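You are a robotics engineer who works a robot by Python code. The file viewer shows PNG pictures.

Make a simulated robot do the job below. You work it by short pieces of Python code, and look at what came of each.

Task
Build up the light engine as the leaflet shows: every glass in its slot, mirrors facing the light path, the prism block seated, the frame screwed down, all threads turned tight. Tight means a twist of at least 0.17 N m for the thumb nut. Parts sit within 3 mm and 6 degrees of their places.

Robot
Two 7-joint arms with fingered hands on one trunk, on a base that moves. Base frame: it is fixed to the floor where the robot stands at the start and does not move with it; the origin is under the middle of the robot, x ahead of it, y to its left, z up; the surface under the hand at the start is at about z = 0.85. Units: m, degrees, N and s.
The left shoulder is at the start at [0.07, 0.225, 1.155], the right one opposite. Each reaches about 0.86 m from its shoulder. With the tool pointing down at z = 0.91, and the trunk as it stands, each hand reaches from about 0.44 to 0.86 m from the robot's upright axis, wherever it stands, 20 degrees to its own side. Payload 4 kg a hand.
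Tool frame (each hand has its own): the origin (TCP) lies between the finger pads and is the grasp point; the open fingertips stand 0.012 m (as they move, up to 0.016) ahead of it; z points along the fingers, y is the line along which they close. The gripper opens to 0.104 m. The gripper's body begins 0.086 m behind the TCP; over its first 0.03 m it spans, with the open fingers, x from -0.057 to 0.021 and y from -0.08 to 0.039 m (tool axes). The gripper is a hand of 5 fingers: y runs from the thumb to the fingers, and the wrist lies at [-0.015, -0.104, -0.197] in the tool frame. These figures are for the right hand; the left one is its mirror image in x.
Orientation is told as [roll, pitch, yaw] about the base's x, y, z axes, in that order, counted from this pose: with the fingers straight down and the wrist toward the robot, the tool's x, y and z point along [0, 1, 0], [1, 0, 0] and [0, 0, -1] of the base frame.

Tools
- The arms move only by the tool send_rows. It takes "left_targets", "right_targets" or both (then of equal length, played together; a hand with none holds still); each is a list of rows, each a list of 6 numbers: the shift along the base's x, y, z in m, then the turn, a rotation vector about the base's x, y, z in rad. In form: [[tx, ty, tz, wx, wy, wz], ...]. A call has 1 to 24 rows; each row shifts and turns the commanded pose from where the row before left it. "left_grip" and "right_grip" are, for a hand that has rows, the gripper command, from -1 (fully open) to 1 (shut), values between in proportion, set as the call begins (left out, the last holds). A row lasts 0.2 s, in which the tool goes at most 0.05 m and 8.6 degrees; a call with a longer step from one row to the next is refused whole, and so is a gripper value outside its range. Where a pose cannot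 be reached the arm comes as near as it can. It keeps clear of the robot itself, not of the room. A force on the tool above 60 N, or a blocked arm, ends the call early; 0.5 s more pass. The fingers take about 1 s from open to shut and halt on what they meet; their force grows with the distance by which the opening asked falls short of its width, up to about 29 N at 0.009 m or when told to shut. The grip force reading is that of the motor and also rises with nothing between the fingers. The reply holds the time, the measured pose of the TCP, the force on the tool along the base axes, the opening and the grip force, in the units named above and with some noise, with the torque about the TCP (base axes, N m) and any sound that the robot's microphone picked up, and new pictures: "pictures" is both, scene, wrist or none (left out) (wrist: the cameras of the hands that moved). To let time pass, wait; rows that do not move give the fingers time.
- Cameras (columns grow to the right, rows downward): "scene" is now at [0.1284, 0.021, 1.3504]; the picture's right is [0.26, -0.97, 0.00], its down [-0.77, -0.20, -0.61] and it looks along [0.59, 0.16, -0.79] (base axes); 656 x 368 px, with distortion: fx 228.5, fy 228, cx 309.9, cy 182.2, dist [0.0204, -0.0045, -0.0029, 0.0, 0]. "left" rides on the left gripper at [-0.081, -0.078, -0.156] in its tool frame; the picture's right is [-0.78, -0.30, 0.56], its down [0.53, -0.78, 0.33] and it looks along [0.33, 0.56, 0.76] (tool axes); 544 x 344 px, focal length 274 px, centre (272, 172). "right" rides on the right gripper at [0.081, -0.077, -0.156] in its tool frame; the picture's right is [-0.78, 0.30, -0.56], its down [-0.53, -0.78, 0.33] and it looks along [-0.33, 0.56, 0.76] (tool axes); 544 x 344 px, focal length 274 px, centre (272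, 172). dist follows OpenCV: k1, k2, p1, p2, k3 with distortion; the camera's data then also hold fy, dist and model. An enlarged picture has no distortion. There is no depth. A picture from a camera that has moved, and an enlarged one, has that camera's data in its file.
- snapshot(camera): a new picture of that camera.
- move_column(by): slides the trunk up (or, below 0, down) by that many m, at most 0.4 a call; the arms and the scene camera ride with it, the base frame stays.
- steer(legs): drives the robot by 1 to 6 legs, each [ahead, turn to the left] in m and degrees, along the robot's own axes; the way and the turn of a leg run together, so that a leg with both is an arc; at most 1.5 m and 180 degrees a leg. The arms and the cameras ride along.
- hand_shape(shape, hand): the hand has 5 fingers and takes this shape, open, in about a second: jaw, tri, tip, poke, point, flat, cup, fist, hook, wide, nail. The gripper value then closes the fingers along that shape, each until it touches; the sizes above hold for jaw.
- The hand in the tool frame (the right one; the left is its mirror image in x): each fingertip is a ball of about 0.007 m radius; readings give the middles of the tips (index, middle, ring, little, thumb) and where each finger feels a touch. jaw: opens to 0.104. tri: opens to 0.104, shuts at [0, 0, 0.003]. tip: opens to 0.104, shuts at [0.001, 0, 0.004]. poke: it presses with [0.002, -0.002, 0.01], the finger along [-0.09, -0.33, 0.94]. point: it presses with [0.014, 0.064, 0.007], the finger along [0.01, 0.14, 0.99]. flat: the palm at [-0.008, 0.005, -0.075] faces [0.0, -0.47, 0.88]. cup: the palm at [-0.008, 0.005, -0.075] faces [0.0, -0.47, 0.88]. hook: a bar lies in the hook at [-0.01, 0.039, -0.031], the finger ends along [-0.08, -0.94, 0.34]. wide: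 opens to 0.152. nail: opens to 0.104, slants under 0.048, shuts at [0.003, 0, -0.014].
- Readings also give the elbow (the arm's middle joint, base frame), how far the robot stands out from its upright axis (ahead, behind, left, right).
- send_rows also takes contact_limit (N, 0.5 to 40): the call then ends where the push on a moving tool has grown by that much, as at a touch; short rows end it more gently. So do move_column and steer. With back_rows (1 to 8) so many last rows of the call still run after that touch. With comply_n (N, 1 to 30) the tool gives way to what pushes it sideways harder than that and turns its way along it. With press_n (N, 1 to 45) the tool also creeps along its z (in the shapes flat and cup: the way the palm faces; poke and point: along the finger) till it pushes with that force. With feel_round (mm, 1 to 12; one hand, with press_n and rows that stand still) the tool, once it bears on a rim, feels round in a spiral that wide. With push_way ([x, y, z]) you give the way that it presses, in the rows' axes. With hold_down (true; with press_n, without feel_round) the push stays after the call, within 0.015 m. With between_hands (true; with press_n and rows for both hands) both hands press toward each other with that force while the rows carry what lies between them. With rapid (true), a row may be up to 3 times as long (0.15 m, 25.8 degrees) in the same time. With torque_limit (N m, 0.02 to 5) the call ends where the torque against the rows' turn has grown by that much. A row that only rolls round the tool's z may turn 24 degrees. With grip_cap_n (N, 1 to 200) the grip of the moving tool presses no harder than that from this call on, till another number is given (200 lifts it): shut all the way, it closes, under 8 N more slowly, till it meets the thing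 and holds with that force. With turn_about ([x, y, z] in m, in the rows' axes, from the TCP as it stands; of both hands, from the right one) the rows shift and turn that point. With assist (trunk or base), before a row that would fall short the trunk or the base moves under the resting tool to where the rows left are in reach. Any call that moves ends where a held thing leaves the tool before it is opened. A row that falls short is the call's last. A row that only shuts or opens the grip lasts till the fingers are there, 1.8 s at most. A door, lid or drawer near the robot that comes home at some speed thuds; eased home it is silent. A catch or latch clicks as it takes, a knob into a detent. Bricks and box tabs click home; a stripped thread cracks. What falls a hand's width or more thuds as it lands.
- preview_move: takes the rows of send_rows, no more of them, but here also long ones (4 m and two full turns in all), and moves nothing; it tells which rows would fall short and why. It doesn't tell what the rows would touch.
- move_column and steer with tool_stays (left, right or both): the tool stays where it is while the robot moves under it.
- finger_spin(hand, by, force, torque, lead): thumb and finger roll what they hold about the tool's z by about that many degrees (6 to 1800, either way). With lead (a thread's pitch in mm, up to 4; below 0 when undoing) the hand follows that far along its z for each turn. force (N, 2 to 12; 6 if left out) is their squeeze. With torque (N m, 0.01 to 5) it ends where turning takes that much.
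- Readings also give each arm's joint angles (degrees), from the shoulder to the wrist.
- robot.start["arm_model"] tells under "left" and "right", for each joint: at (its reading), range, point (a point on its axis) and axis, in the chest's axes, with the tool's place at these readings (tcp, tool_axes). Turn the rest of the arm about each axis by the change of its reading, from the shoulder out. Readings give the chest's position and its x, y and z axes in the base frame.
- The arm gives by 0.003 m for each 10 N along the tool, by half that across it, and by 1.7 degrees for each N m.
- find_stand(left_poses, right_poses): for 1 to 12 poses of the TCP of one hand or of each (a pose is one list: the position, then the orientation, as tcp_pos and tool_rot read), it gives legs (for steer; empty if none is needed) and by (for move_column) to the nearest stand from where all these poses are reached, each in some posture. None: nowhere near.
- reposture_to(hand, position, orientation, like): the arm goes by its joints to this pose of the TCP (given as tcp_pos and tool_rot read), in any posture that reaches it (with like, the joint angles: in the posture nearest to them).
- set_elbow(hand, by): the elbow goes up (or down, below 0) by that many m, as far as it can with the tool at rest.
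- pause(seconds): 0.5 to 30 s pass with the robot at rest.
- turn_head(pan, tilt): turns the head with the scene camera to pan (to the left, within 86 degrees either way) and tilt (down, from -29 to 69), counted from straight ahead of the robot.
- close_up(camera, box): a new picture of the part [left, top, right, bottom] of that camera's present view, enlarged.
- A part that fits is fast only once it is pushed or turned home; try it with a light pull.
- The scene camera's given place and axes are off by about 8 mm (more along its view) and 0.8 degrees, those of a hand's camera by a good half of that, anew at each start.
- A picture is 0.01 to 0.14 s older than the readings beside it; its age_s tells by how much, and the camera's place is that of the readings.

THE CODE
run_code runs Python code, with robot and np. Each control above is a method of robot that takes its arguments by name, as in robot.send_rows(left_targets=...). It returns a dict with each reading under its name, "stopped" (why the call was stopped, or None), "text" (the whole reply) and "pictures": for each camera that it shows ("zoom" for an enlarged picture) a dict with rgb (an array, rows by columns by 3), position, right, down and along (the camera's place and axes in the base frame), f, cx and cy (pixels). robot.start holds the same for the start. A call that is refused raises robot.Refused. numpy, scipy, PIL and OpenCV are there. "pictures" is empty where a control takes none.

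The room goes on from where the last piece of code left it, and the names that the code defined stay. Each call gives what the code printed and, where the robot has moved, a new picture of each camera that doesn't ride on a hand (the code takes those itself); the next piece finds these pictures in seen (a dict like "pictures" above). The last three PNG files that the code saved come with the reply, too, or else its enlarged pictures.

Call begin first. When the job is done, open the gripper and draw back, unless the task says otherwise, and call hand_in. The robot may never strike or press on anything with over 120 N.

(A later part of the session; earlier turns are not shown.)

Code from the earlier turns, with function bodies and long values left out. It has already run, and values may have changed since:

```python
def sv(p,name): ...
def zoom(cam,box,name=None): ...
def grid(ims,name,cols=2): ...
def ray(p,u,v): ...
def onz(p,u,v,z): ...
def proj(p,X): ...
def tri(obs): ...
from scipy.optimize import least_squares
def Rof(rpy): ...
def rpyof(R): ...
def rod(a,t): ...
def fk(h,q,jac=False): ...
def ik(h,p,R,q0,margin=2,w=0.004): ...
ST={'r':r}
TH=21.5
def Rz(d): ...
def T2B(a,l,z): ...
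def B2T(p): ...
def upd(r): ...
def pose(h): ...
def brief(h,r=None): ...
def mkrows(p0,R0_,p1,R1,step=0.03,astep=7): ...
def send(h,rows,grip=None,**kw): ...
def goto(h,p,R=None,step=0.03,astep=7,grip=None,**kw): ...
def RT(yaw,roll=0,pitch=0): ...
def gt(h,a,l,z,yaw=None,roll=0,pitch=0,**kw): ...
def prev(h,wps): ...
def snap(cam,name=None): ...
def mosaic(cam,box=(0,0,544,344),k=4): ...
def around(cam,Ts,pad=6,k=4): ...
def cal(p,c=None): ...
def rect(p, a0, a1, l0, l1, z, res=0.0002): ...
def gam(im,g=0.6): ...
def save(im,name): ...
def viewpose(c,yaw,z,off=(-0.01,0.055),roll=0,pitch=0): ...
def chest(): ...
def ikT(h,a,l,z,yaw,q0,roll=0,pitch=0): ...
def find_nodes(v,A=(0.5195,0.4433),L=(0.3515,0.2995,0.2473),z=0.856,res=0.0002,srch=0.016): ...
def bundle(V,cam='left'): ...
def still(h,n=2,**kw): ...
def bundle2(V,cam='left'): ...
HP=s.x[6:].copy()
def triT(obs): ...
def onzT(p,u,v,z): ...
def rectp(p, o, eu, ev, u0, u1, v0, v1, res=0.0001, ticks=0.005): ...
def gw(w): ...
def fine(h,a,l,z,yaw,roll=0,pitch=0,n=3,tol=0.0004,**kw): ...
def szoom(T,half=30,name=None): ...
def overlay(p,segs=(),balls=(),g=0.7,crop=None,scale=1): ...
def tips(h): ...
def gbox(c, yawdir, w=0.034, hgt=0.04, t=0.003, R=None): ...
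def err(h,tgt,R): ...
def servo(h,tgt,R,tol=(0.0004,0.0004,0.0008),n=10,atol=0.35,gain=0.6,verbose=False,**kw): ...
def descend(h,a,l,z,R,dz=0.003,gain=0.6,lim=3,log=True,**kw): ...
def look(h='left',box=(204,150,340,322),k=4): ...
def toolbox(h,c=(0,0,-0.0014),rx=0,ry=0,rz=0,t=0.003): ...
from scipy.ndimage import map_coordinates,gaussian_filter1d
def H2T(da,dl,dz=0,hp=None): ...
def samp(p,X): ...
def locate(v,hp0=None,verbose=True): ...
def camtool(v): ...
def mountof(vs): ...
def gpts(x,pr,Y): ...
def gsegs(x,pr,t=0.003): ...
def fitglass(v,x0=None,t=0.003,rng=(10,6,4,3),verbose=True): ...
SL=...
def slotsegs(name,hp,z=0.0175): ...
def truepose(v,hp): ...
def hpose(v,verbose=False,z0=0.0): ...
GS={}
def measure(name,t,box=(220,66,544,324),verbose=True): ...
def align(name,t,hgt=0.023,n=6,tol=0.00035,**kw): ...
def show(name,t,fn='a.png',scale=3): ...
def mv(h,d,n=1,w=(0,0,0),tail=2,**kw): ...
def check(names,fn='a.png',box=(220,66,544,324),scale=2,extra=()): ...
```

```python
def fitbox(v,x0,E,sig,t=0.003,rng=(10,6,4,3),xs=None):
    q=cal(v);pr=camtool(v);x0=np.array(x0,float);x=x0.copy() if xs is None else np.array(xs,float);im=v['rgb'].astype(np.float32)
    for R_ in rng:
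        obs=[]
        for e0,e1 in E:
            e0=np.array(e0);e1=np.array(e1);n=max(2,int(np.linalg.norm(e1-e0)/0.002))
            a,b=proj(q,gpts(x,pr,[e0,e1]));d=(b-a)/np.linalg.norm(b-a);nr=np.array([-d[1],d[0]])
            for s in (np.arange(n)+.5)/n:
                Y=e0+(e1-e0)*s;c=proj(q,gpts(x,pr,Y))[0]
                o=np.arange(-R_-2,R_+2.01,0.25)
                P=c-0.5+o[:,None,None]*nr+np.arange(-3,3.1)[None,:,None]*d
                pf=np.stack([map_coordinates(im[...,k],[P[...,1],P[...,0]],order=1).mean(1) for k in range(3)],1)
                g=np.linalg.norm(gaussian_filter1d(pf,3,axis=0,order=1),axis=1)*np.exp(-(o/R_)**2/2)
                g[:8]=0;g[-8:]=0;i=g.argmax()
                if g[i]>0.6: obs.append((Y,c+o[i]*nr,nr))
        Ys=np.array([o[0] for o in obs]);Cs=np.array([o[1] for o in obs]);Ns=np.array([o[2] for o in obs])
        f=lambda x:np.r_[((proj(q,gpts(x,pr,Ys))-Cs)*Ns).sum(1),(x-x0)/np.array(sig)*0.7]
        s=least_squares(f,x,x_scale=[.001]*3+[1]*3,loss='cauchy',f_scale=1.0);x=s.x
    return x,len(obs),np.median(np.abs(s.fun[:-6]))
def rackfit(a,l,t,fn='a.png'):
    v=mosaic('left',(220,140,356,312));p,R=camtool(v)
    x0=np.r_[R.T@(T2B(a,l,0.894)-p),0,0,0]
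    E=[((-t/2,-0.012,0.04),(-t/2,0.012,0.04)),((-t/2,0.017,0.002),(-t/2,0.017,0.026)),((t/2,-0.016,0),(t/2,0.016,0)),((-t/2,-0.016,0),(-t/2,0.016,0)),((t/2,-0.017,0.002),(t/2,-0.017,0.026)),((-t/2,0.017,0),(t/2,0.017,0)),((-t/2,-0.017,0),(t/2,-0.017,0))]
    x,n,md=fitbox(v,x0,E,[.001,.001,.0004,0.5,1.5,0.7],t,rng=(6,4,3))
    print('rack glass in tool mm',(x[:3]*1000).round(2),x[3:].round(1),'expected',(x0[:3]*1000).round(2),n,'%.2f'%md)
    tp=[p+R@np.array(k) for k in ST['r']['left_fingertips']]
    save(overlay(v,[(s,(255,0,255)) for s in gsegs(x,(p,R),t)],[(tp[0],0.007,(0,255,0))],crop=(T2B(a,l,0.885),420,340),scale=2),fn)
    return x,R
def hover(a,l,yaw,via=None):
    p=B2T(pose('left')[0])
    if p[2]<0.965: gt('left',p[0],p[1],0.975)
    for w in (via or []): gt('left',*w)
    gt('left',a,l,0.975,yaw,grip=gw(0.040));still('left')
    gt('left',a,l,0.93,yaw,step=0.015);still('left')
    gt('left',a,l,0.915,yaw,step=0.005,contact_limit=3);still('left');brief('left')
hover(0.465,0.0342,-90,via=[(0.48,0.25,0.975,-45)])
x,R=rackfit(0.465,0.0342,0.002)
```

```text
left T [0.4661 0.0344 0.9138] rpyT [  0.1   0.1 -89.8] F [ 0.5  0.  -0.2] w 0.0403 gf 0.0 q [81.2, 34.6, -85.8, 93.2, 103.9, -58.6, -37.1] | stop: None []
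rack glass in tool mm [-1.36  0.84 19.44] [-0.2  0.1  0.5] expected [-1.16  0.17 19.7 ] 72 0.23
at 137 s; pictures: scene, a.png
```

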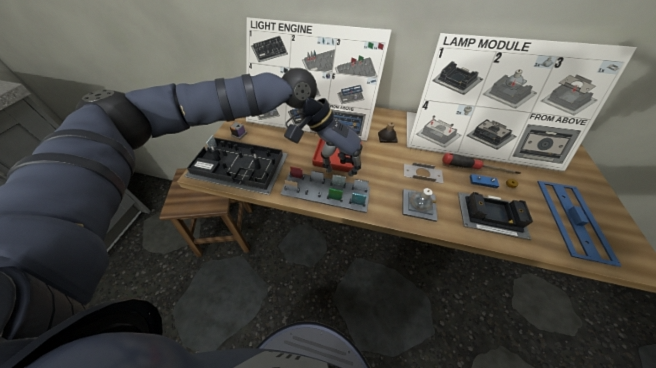

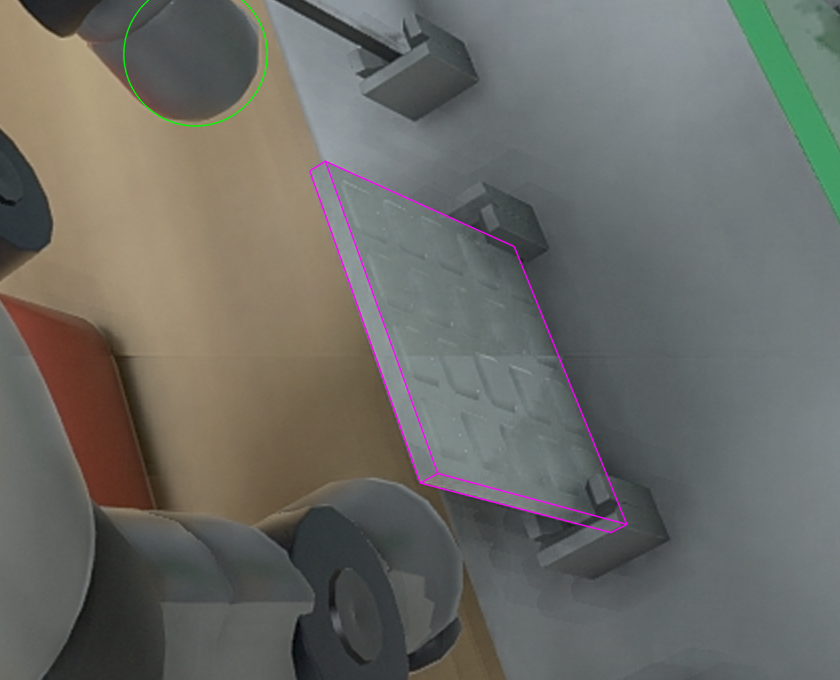

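```python
def grasp(a,l,t,x,R,tgt=(0.0003,0.0002,-0.0008)):
    tgt=np.array(tgt);d=B2T(R@(x[:3]-tgt))
    mv('left',(d[0],d[1],-0.004),2,contact_limit=3,tail=1)
    r=mv('left',(0,0,d[2]+0.004),6,contact_limit=2.5)
    if r['stopped']: return False
    for i in range(4):
        x,R=rackfit(a,l,t);e=x[:3]-tgt
        if abs(e[0])<0.0005 and abs(e[1])<0.001 and abs(e[2])<0.0009: break
        r=mv('left',B2T(R@e)*0.9,1,contact_limit=2.5)
        if r['stopped']: return False
    else: return False
    r=send('left',[[0]*6]*4,grip=1,grip_cap_n=5);print('closed',r['left_grip_width'],r['left_finger_force'],r.get('left_touch'))
    tc=r.get('left_touch')
    if not tc or tc[0] is None or tc[4] is None or not 0.025<r['left_grip_width']<0.036: return False
    r=send('left',[[0,0,0.002,0,0,0]]*7+[[0,0,0.008,0,0,0]]*5+[[0]*6]);brief('left')
    return True
ok=grasp(0.465,0.0342,0.002,x,R);print(ok)
def inhand(t,fn='b.png'):
    GS.clear();v=mosaic('left',(220,140,356,312));gx=fitglass(v,np.array([.0005,0.0002,-0.002,0,0,0]),t=t);GS['gx']=gx
    save(overlay(v,[(s,(255,0,255)) for s in gsegs(gx,camtool(v),t)],crop=(camtool(v)[0]+[0,0,-0.015],420,340),scale=2),fn)
if ok: inhand(0.002)
```

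```text
mv [-1.6 -0.6 -4. ] -> T [0.4658 0.0346 0.9097] F [ 0.2 -0.1 -0.6] w 0.0403 gf 0.0  
 mv [  0.    0.  -16.2] -> T [0.4631 0.033  0.8944] F [-0.3  0.2  0.1] w 0.0403 gf 0.2  
rack glass in tool mm [ 0.48 -0.1  -0.33] [-0.2 -0.1  0.6] expected [ 0.09 -0.87 -0.06] 67 0.26
closed 0.0304 5.6 [[0.0, 0.0174, 0.0038], None, None, None, [-0.0002, -0.0167, 0.0023]]
left T [0.4649 0.0338 0.9483] rpyT [  0.2   0.  -89.8] F [ 0.1 -0.3 -1.1] w 0.0305 gf 4.7 q [83.5, 34.7, -83.0, 94.2, 104.9, -62.0, -34.9] | stop: None ['left_touch: [[0.0002, 0.0173, 0.0041], -, -, -, [0.0003, -0.0169, 0.003]]']
True
glass in tool mm [ 0.07  1.3  -1.69] deg [ 2.4 -0.1 -0. ] bottom [-0.   -0.35 38.28] n 60 med 0.24
at 144 s; pictures: scene, a.png, b.png
```

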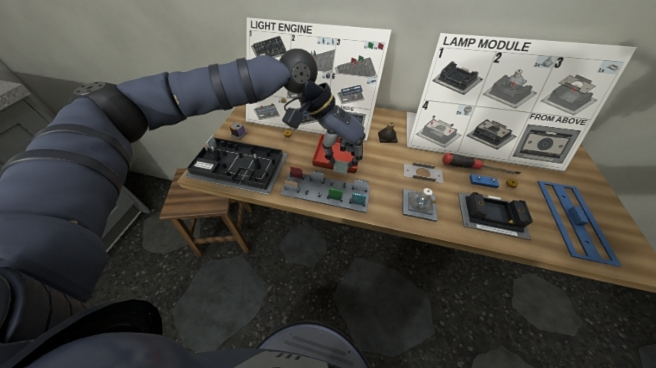

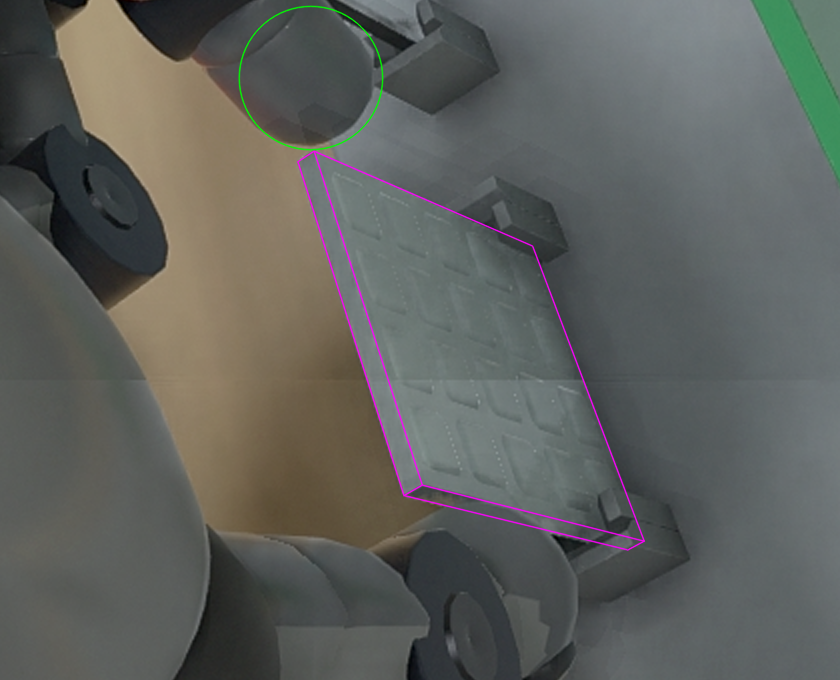

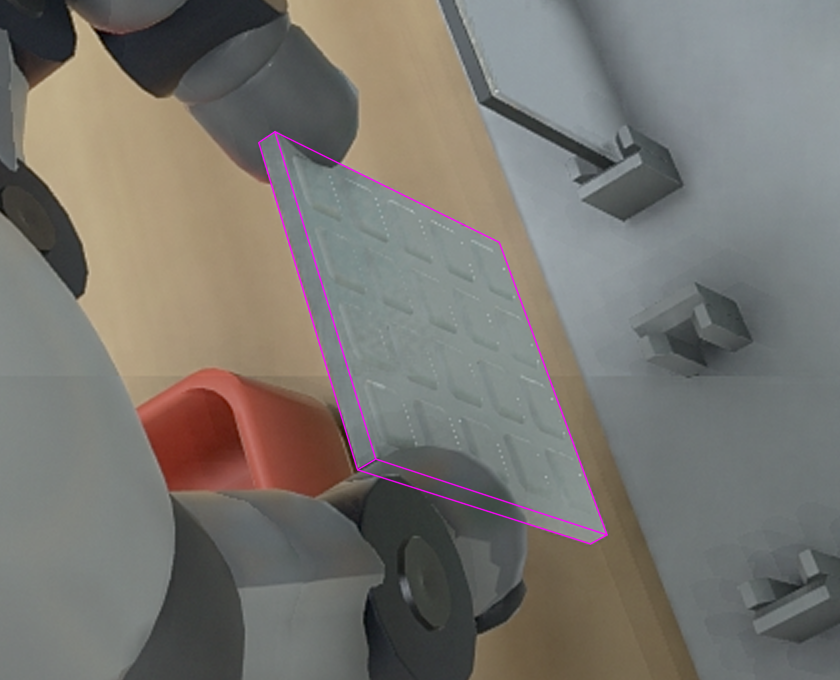

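```python
def carry(name,yaw,via=None):
    p=B2T(pose('left')[0]);gt('left',p[0],p[1],0.975)
    for w in (via or []): gt('left',*w)
    s=H2T(*SL[name][:2]);gt('left',s[0],s[1],0.975,yaw);still('left')
    gt('left',s[0],s[1],0.935,yaw,step=0.01);still('left');brief('left')
carry('S2',0)
print(align('S2',0.002,tol=0.0005));show('S2',0.002)
```

```text
left T [0.5113 0.4085 0.9343] rpyT [0.1 0.2 0.3] F [ 0.6  0.3 -0.3] w 0.0301 gf 4.9 q [82.6, 76.2, -85.9, 101.8, 68.7, -54.9, 32.7] | stop: None ['left_touch: [[-0.0003, 0.0175, 0.0047], -, -, -, [0.0001, -0.0169, 0.0028]]']
cam corr mm [-1.09  0.62 -0.58] deg [-0.15 -0.19 -0.  ] n 115 81 med 0.008
glass in tool mm [-0.3   0.91 -2.05] deg [2.  0.4 0.2] bottom [-0.04 -0.46 37.92] n 60 med 0.02
S2 bottom: along -0.59 across 0.17 height 39.24 mm; rot err [-0.2 -1.8 -0.2]
S2 bottom: along -0.29 across -0.44 height 23.24 mm; rot err [-0.  -0.2  0.4]
S2 bottom: along 0.30 across -0.13 height 23.24 mm; rot err [-0.2  0.2 -0.1]
True
at 152 s; pictures: scene, a.png
```

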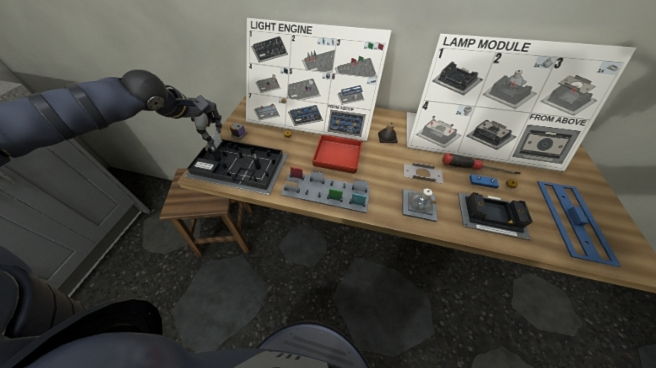

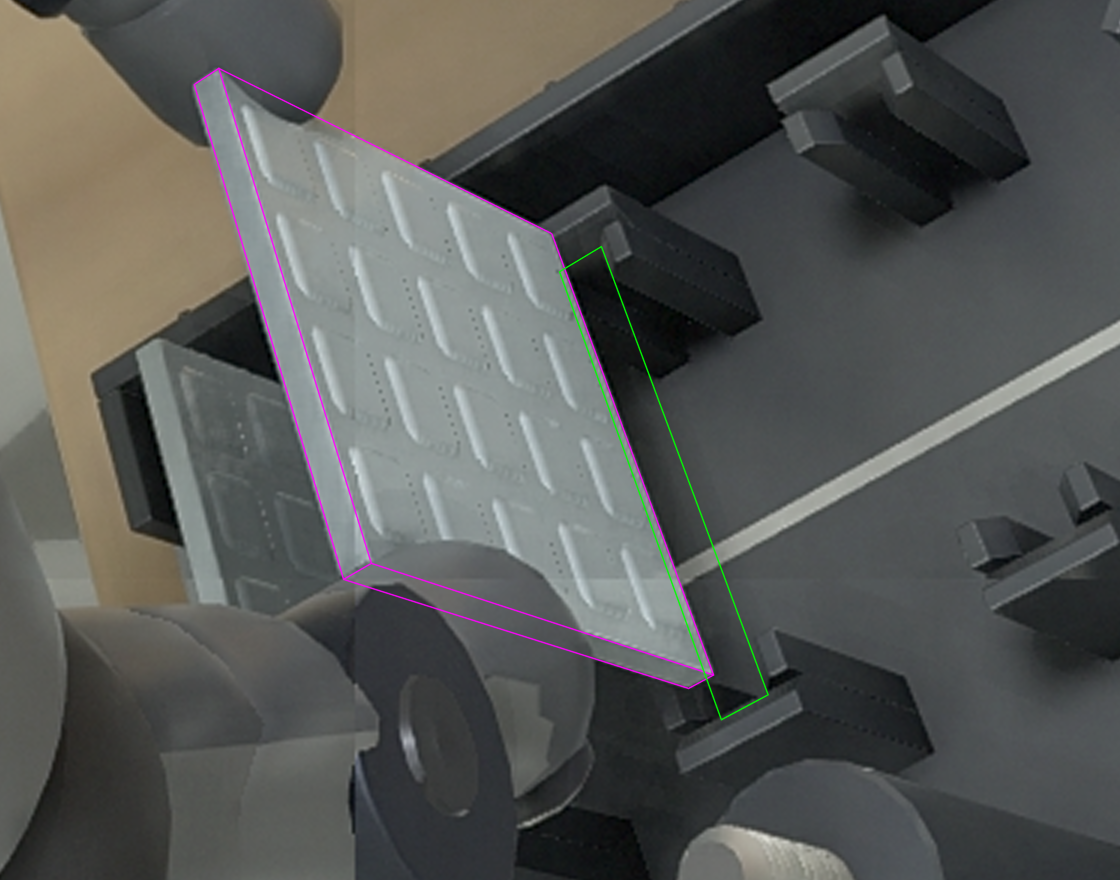

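```python
mv('left',(0,0,-0.014),9,contact_limit=2)
measure('S2',0.002,box=(220,86,544,344));show('S2',0.002,scale=2);print(ST['r'].get('left_touch'))
szoom(H2T(0.02,0.1,0.04),18,'b.png');
```

```text
mv [  0.   0. -14.] -> T [0.5104 0.4074 0.9038] F [-0.  -0.2  0.3] w 0.0299 gf 5.1  
cam corr mm [-1.66  1.18 -0.21] deg [-0.14 -0.26 -0.07] n 102 75 med 0.008
glass in tool mm [-0.27  1.08 -2.1 ] deg [2.3 0.3 0.1] bottom [-0.03 -0.53 37.87] n 57 med 0.39
S2 bottom: along -0.01 across 0.22 height 8.31 mm; rot err [-0.2 -0.1 -0.3]
[[0.0004, 0.0167, 0.0041], None, None, None, [0.0003, -0.0173, 0.0021]]
at 155 s; pictures: scene, a.png, b.png
```

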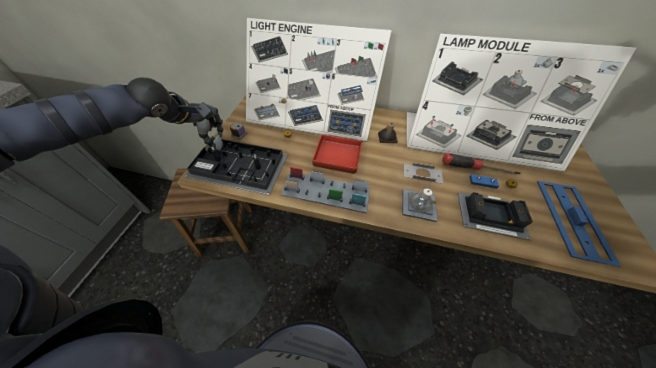

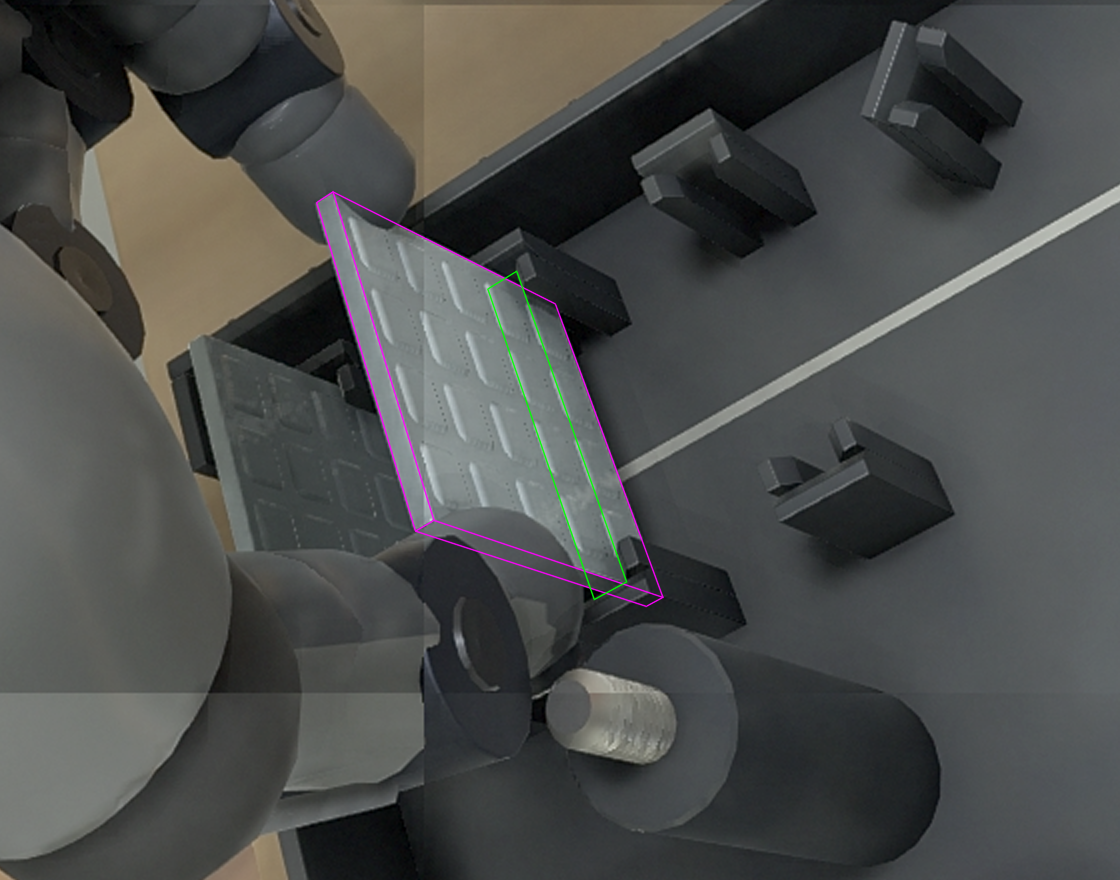

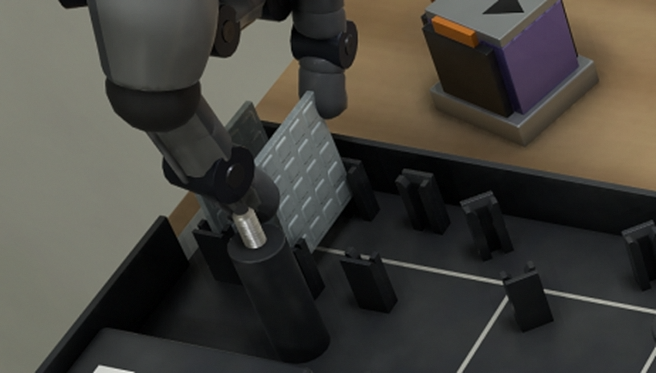

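```python
r=still('left',4,grip=gw(0.037));brief('left')
mv('left',(0,0,0.015),5,contact_limit=3)
mv('left',(0,0,0.025),2)
v=check(['S1','S2'])
```

```text
left T [0.5105 0.4077 0.9039] rpyT [ 0.  -2.1  0.1] F [ 0.3  0.8 -0.1] w 0.0367 gf 0.1 q [78.4, 76.8, -87.2, 102.6, 63.5, -48.6, 36.3] | stop: None ['left_touch: [-, -, -, -, [-0.0031, -0.0338, 0.0056]]']
 mv [ 0.  0. 15.] -> T [0.5133 0.4079 0.9193] F [-0.2  0.2 -0.2] w 0.0389 gf 0.1  
 mv [ 0.  0. 25.] -> T [0.5132 0.4074 0.9453] F [ 0.2 -0.1  0.2] w 0.0389 gf 0.1  
cam corr mm [-1.6   1.33 -1.35] deg [-0.17 -0.26  0.  ] n 107 83 med 0.008
at 159 s; pictures: scene, a.png
```

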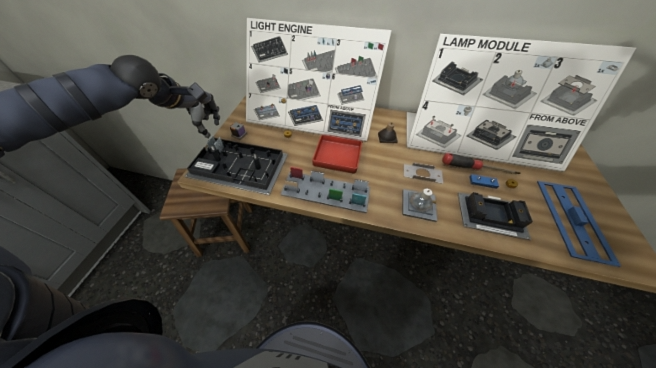

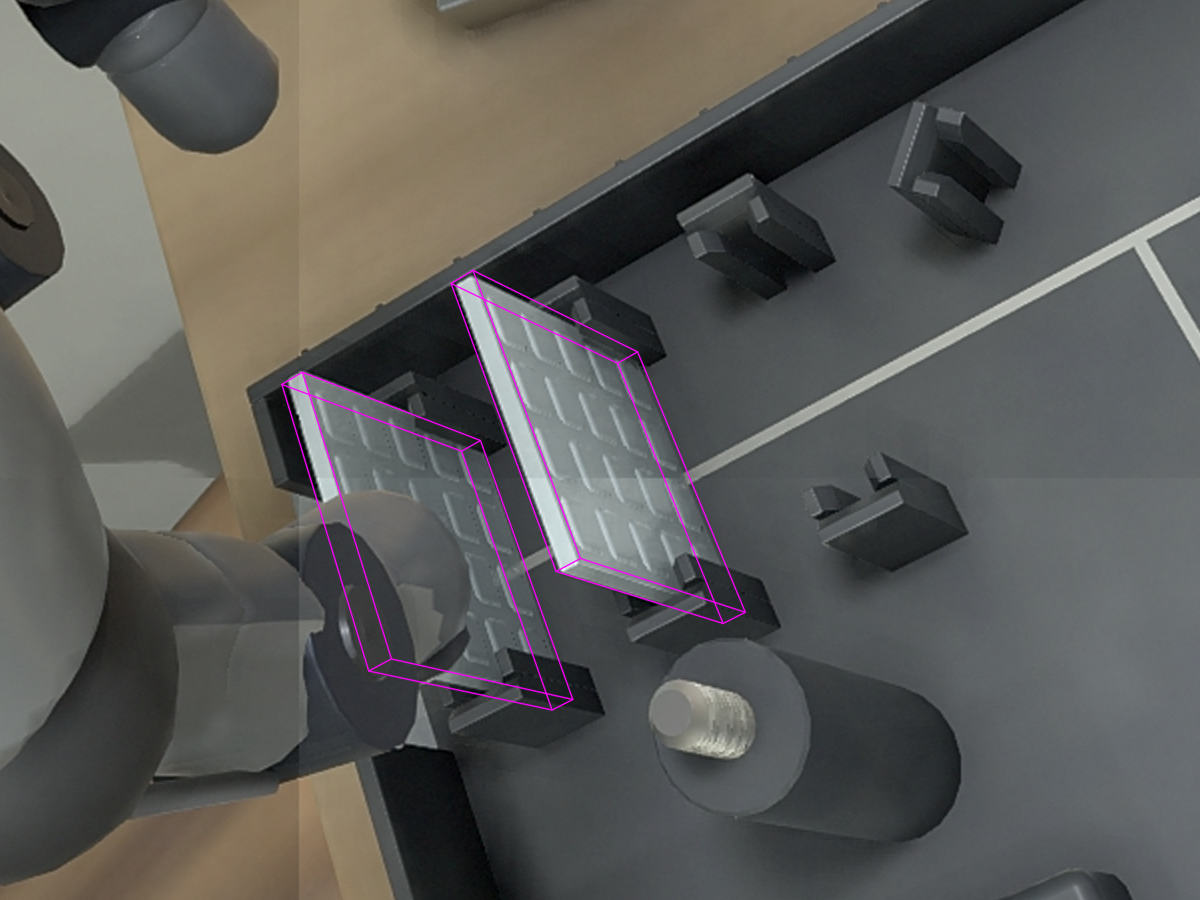

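```python
print(prev('left',[(0.48,0.25,0.975,-45),(0.419,-0.0238,0.975,-90),(0.419,-0.0238,0.893,-90)]).split('\n')[0])
hover(0.419,-0.0238,-90,via=[(0.48,0.25,0.975,-45)])
x,R=rackfit(0.419,-0.0238,0.003,'c.png')
ok=np.abs(x[:2]).max()<0.004 and grasp(0.419,-0.0238,0.003,x,R);print(ok)
if ok: inhand(0.003)
```

```text
every row is in reach
left T [ 0.4192 -0.0243  0.9149] rpyT [  0.    0.4 -90.1] F [-0.2 -1.3 -0.5] w 0.0405 gf 0.0 q [82.7, 29.3, -88.0, 100.6, 96.8, -55.2, -22.7] | stop: None []
rack glass in tool mm [-0.42  0.   20.21] [-0.3  0.4  0.1] expected [-0.85 -0.74 20.13] 72 0.23
 mv [-0.7  0.3 -4. ] -> T [ 0.4186 -0.0238  0.9096] F [0.6 0.5 0.9] w 0.0405 gf 0.0  
 mv [  0.   0. -17.] -> T [ 0.4181 -0.0249  0.8945] F [-0.2 -0.  -0.1] w 0.0405 gf 0.1  
rack glass in tool mm [0.56 0.09 0.37] [-0.3  0.3  0.2] expected [ 0.23 -1.56  0.45] 68 0.23
 mv [ 0.2  0.1 -1. ] -> T [ 0.4183 -0.0242  0.8926] F [0.  0.2 0. ] w 0.0405 gf 0.0  
rack glass in tool mm [ 0.31 -0.09 -0.84] [-0.5  0.3  0.3] expected [-0.15 -0.44 -0.88] 70 0.24
closed 0.0302 5.7 [[-0.0003, 0.0165, 0.0041], None, None, None, [-0.0005, -0.0188, 0.003]]
left T [ 0.42   -0.026   0.9483] rpyT [  0.    0.4 -90.1] F [-0.3 -0.2  0.3] w 0.0302 gf 4.8 q [84.9, 29.3, -85.0, 101.1, 98.7, -58.7, -21.4] | stop: None ['left_touch: [[-0.0004, 0.0156, 0.0044], -, -, -, [-0.0001, -0.0176, 0.003]]']
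True
glass in tool mm [-0.19  0.92 -1.21] deg [0.6 0.6 0.1] bottom [ 0.22  0.53 38.79] n 60 med 0.02
at 177 s; pictures: scene, c.png, a.png, b.png
```

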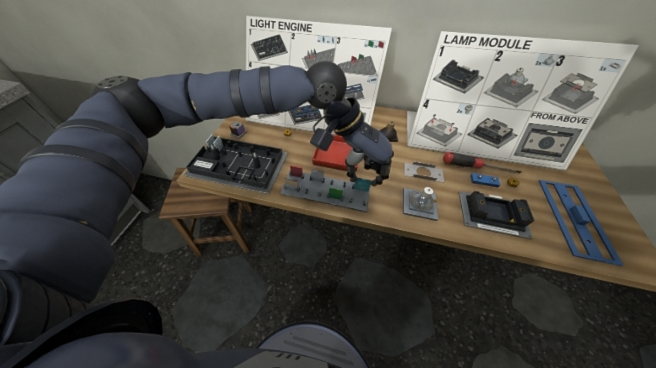

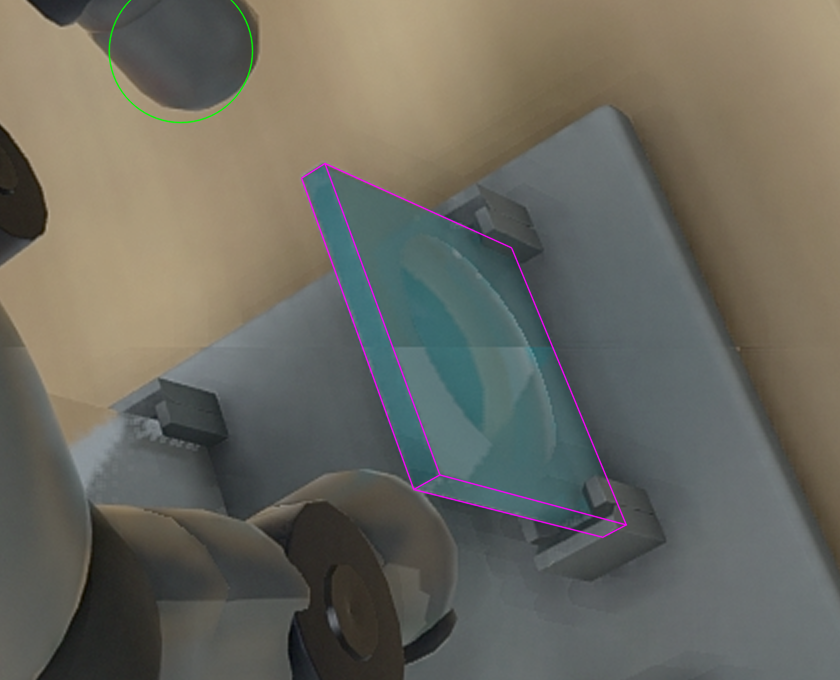

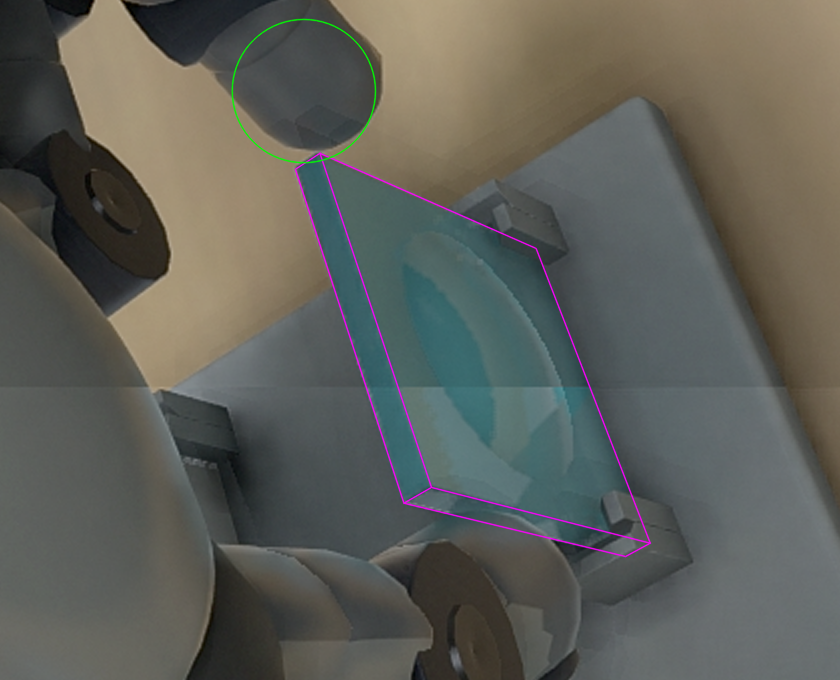

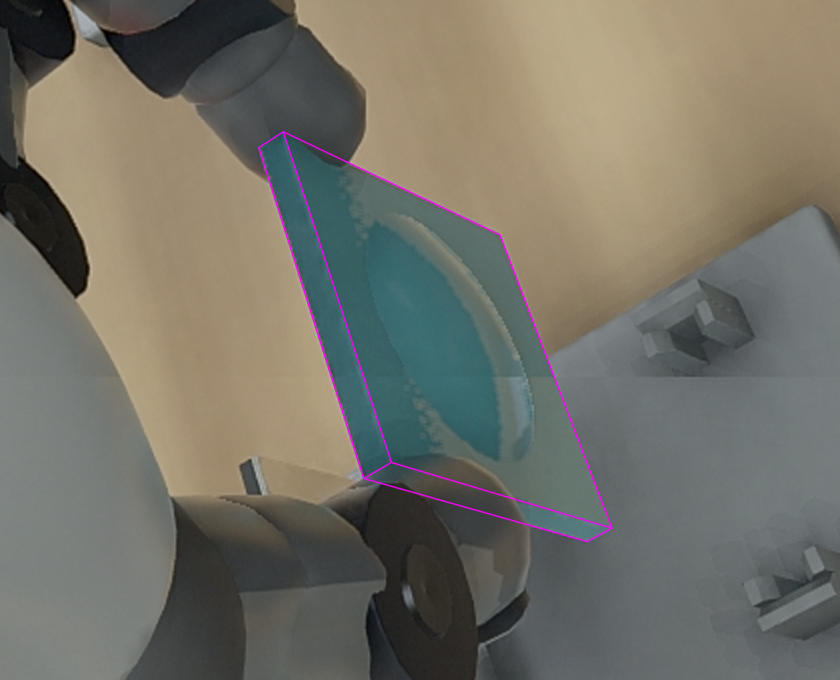

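```python
carry('S3',0,via=[(0.47,0.2,0.975,-45)])
ok=align('S3',0.003,tol=0.0005);print(ok);show('S3',0.003,'b.png',2)
if ok:
    mv('left',(0,0,-0.014),9,contact_limit=2)
    measure('S3',0.003,box=(220,86,544,344));show('S3',0.003,scale=2);print(ST['r'].get('left_touch'))
```

```text
left T [0.511  0.3831 0.9352] rpyT [ 0.2  0.  -0.1] F [-0.1 -0.4 -0.5] w 0.0302 gf 4.9 q [82.6, 74.8, -85.8, 104.8, 66.0, -56.5, 37.1] | stop: None ['left_touch: [[-0.0008, 0.0157, 0.0042], -, -, -, [0.0, -0.0175, 0.0029]]']
cam corr mm [-1.64  1.33 -1.32] deg [-0.16 -0.18  0.  ] n 112 100 med 0.010
glass in tool mm [-0.25  0.82 -1.43] deg [0.5 0.4 0.2] bottom [ 0.04  0.46 38.57] n 60 med 0.13
S3 bottom: along -1.08 across 0.12 height 38.80 mm; rot err [-0.3 -0.2  0.1]
S3 bottom: along -0.22 across -0.14 height 23.02 mm; rot err [ 0.2  0.1 -0.3]
True
 mv [  0.   0. -14.] -> T [0.5116 0.3833 0.9056] F [ 0.8 -0.1 -0.2] w 0.0298 gf 5.3  
cam corr mm [-1.39  1.55  0.52] deg [-0.25 -0.22  0.  ] n 102 95 med 0.010
glass in tool mm [-0.67  1.1  -1.46] deg [ 0.4  2.7 -0.2] bottom [ 1.22  0.81 38.5 ] n 58 med 0.06
S3 bottom: along 0.18 across 0.58 height 8.85 mm; rot err [-2.2  0.  -0.2]
[[-0.0002, 0.0177, 0.004], None, None, None, [-0.0002, -0.0172, 0.0028]]
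at 188 s; pictures: scene, b.png, a.png
```

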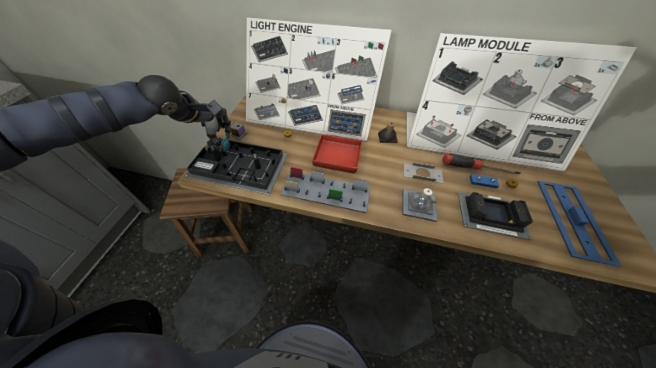

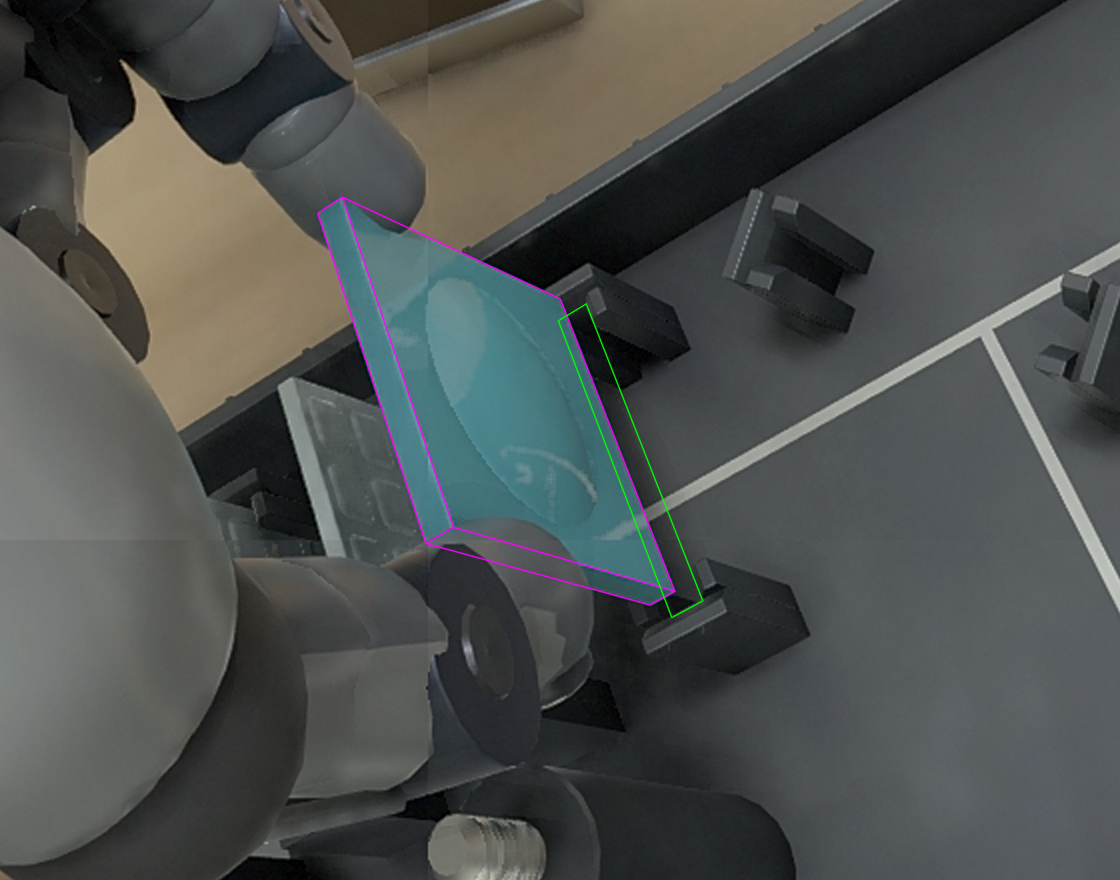

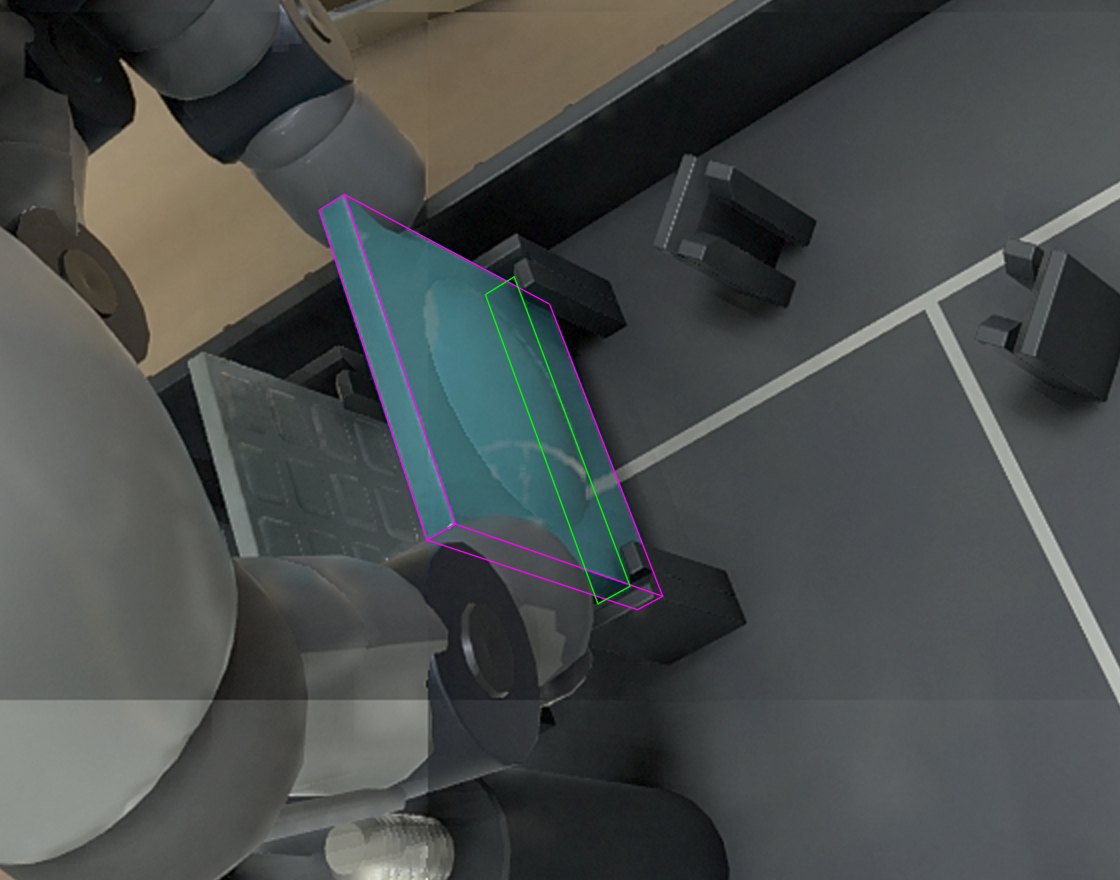

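```python
mv('left',(0,0.0005,-0.005),4,contact_limit=2)
r=still('left',4,grip=gw(0.038));brief('left')
mv('left',(0,0,0.018),5,contact_limit=3)
mv('left',(0,0,0.025),2)
v=check(['S1','S2','S3'],'c.png')
```

```text
mv [ 0.   0.5 -5. ] -> T [0.5119 0.3849 0.9005] F [0.3 0.1 0.1] w 0.0298 gf 5.0  
left T [0.5118 0.3848 0.9006] rpyT [-0.4 -0.1 -0.1] F [ 0.7 -1.1  0.3] w 0.0379 gf 0.1 q [78.5, 74.3, -87.0, 103.6, 62.9, -51.5, 38.9] | stop: None []
 mv [ 0.  0. 18.] -> T [0.5122 0.3832 0.9182] F [0.  0.2 0.4] w 0.0379 gf 0.1  
 mv [ 0.  0. 25.] -> T [0.5103 0.3829 0.9421] F [-0.1 -0.4  0.4] w 0.0379 gf 0.1  
cam corr mm [-0.52 -0.27  0.51] deg [-0.15 -0.31  0.02] n 111 102 med 0.009
at 193 s; pictures: scene, c.png
```

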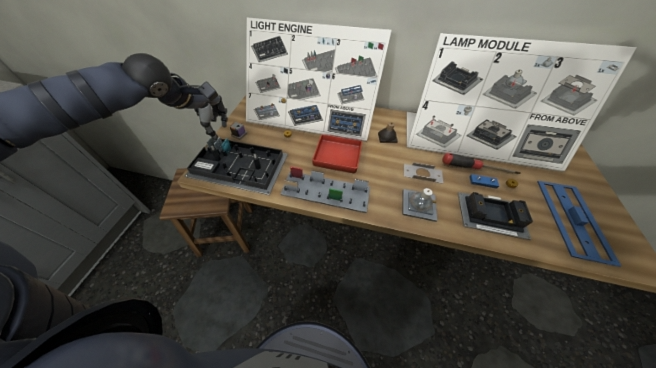

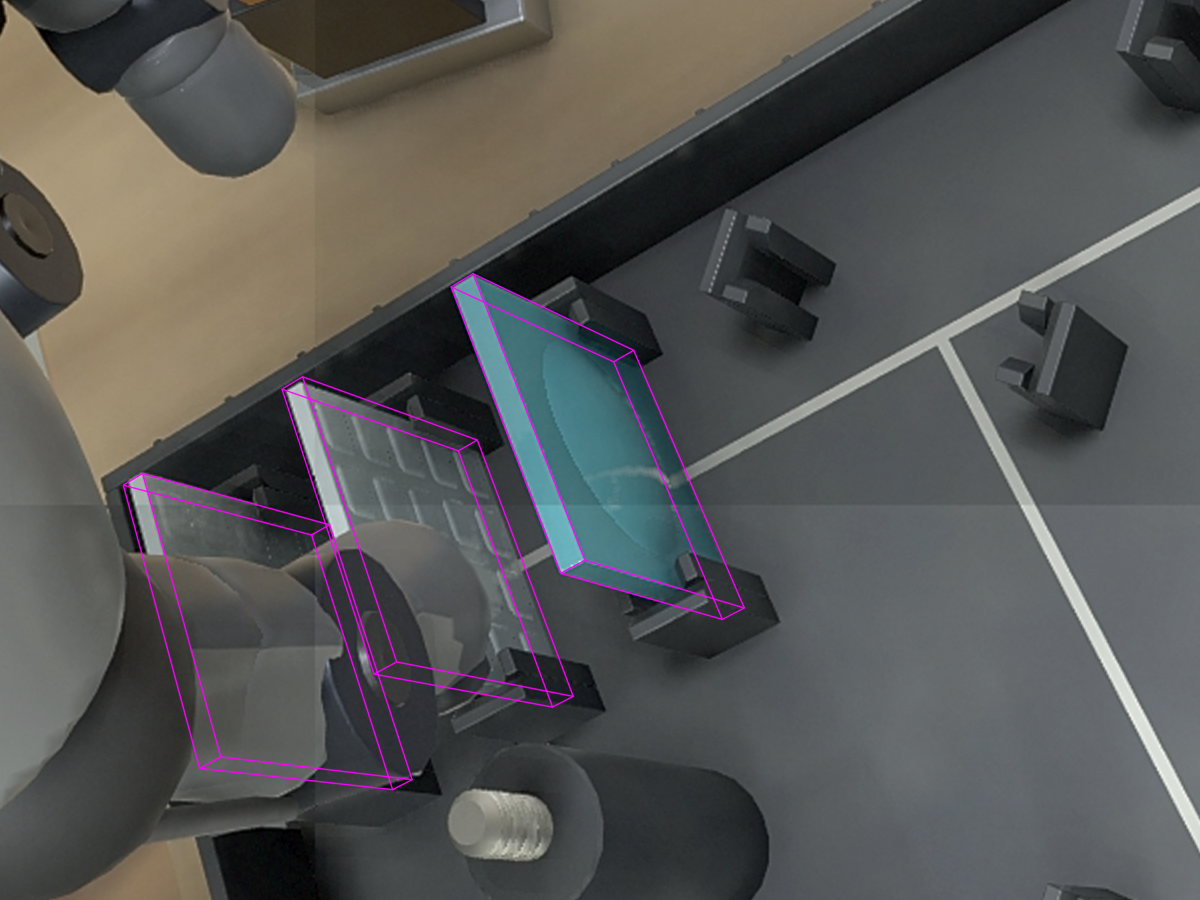

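```python
hover(0.465,0.1503,-90,via=[(0.48,0.27,0.975,-45)])
x,R=rackfit(0.465,0.1503,0.003,'c.png')
ok=np.abs(x[:2]).max()<0.004 and grasp(0.465,0.1503,0.003,x,R);print(ok)
if ok: inhand(0.003)
```

```text
left T [0.4665 0.1508 0.915 ] rpyT [ -0.1   0.  -90.1] F [-0.9  0.1  0.5] w 0.0393 gf 0.0 q [79.2, 49.6, -82.6, 94.9, 111.0, -64.6, -51.4] | stop: None []
rack glass in tool mm [ 0.08  1.95 21.06] [ 0.2  0.4 -0.1] expected [-1.49 -0.03 21.1 ] 72 0.09
 mv [-0.3 -1.7 -4. ] -> T [0.4653 0.1491 0.9116] F [ 0.  -0.2  0.1] w 0.0393 gf 0.0  
 mv [  0.    0.  -17.9] -> T [0.4663 0.1498 0.8939] F [-0.1  0.   0.2] w 0.0393 gf 0.0  
rack glass in tool mm [0.57 1.37 5.35] [-0.4  1.9  0. ] expected [-1.32  0.01 -0.61] 49 0.35
 mv [ 0.2 -1.  -5.5] -> T [0.4658 0.1486 0.8894] F [0.4 1.3 1.4] w 0.0395 gf 0.1 stopped in row 3 (left hand): the force on the tool changed by as much as was asked; the commanded pose now lies on the row's line, as far along as the tool got 
False
at 206 s; pictures: scene, c.png, a.png
```

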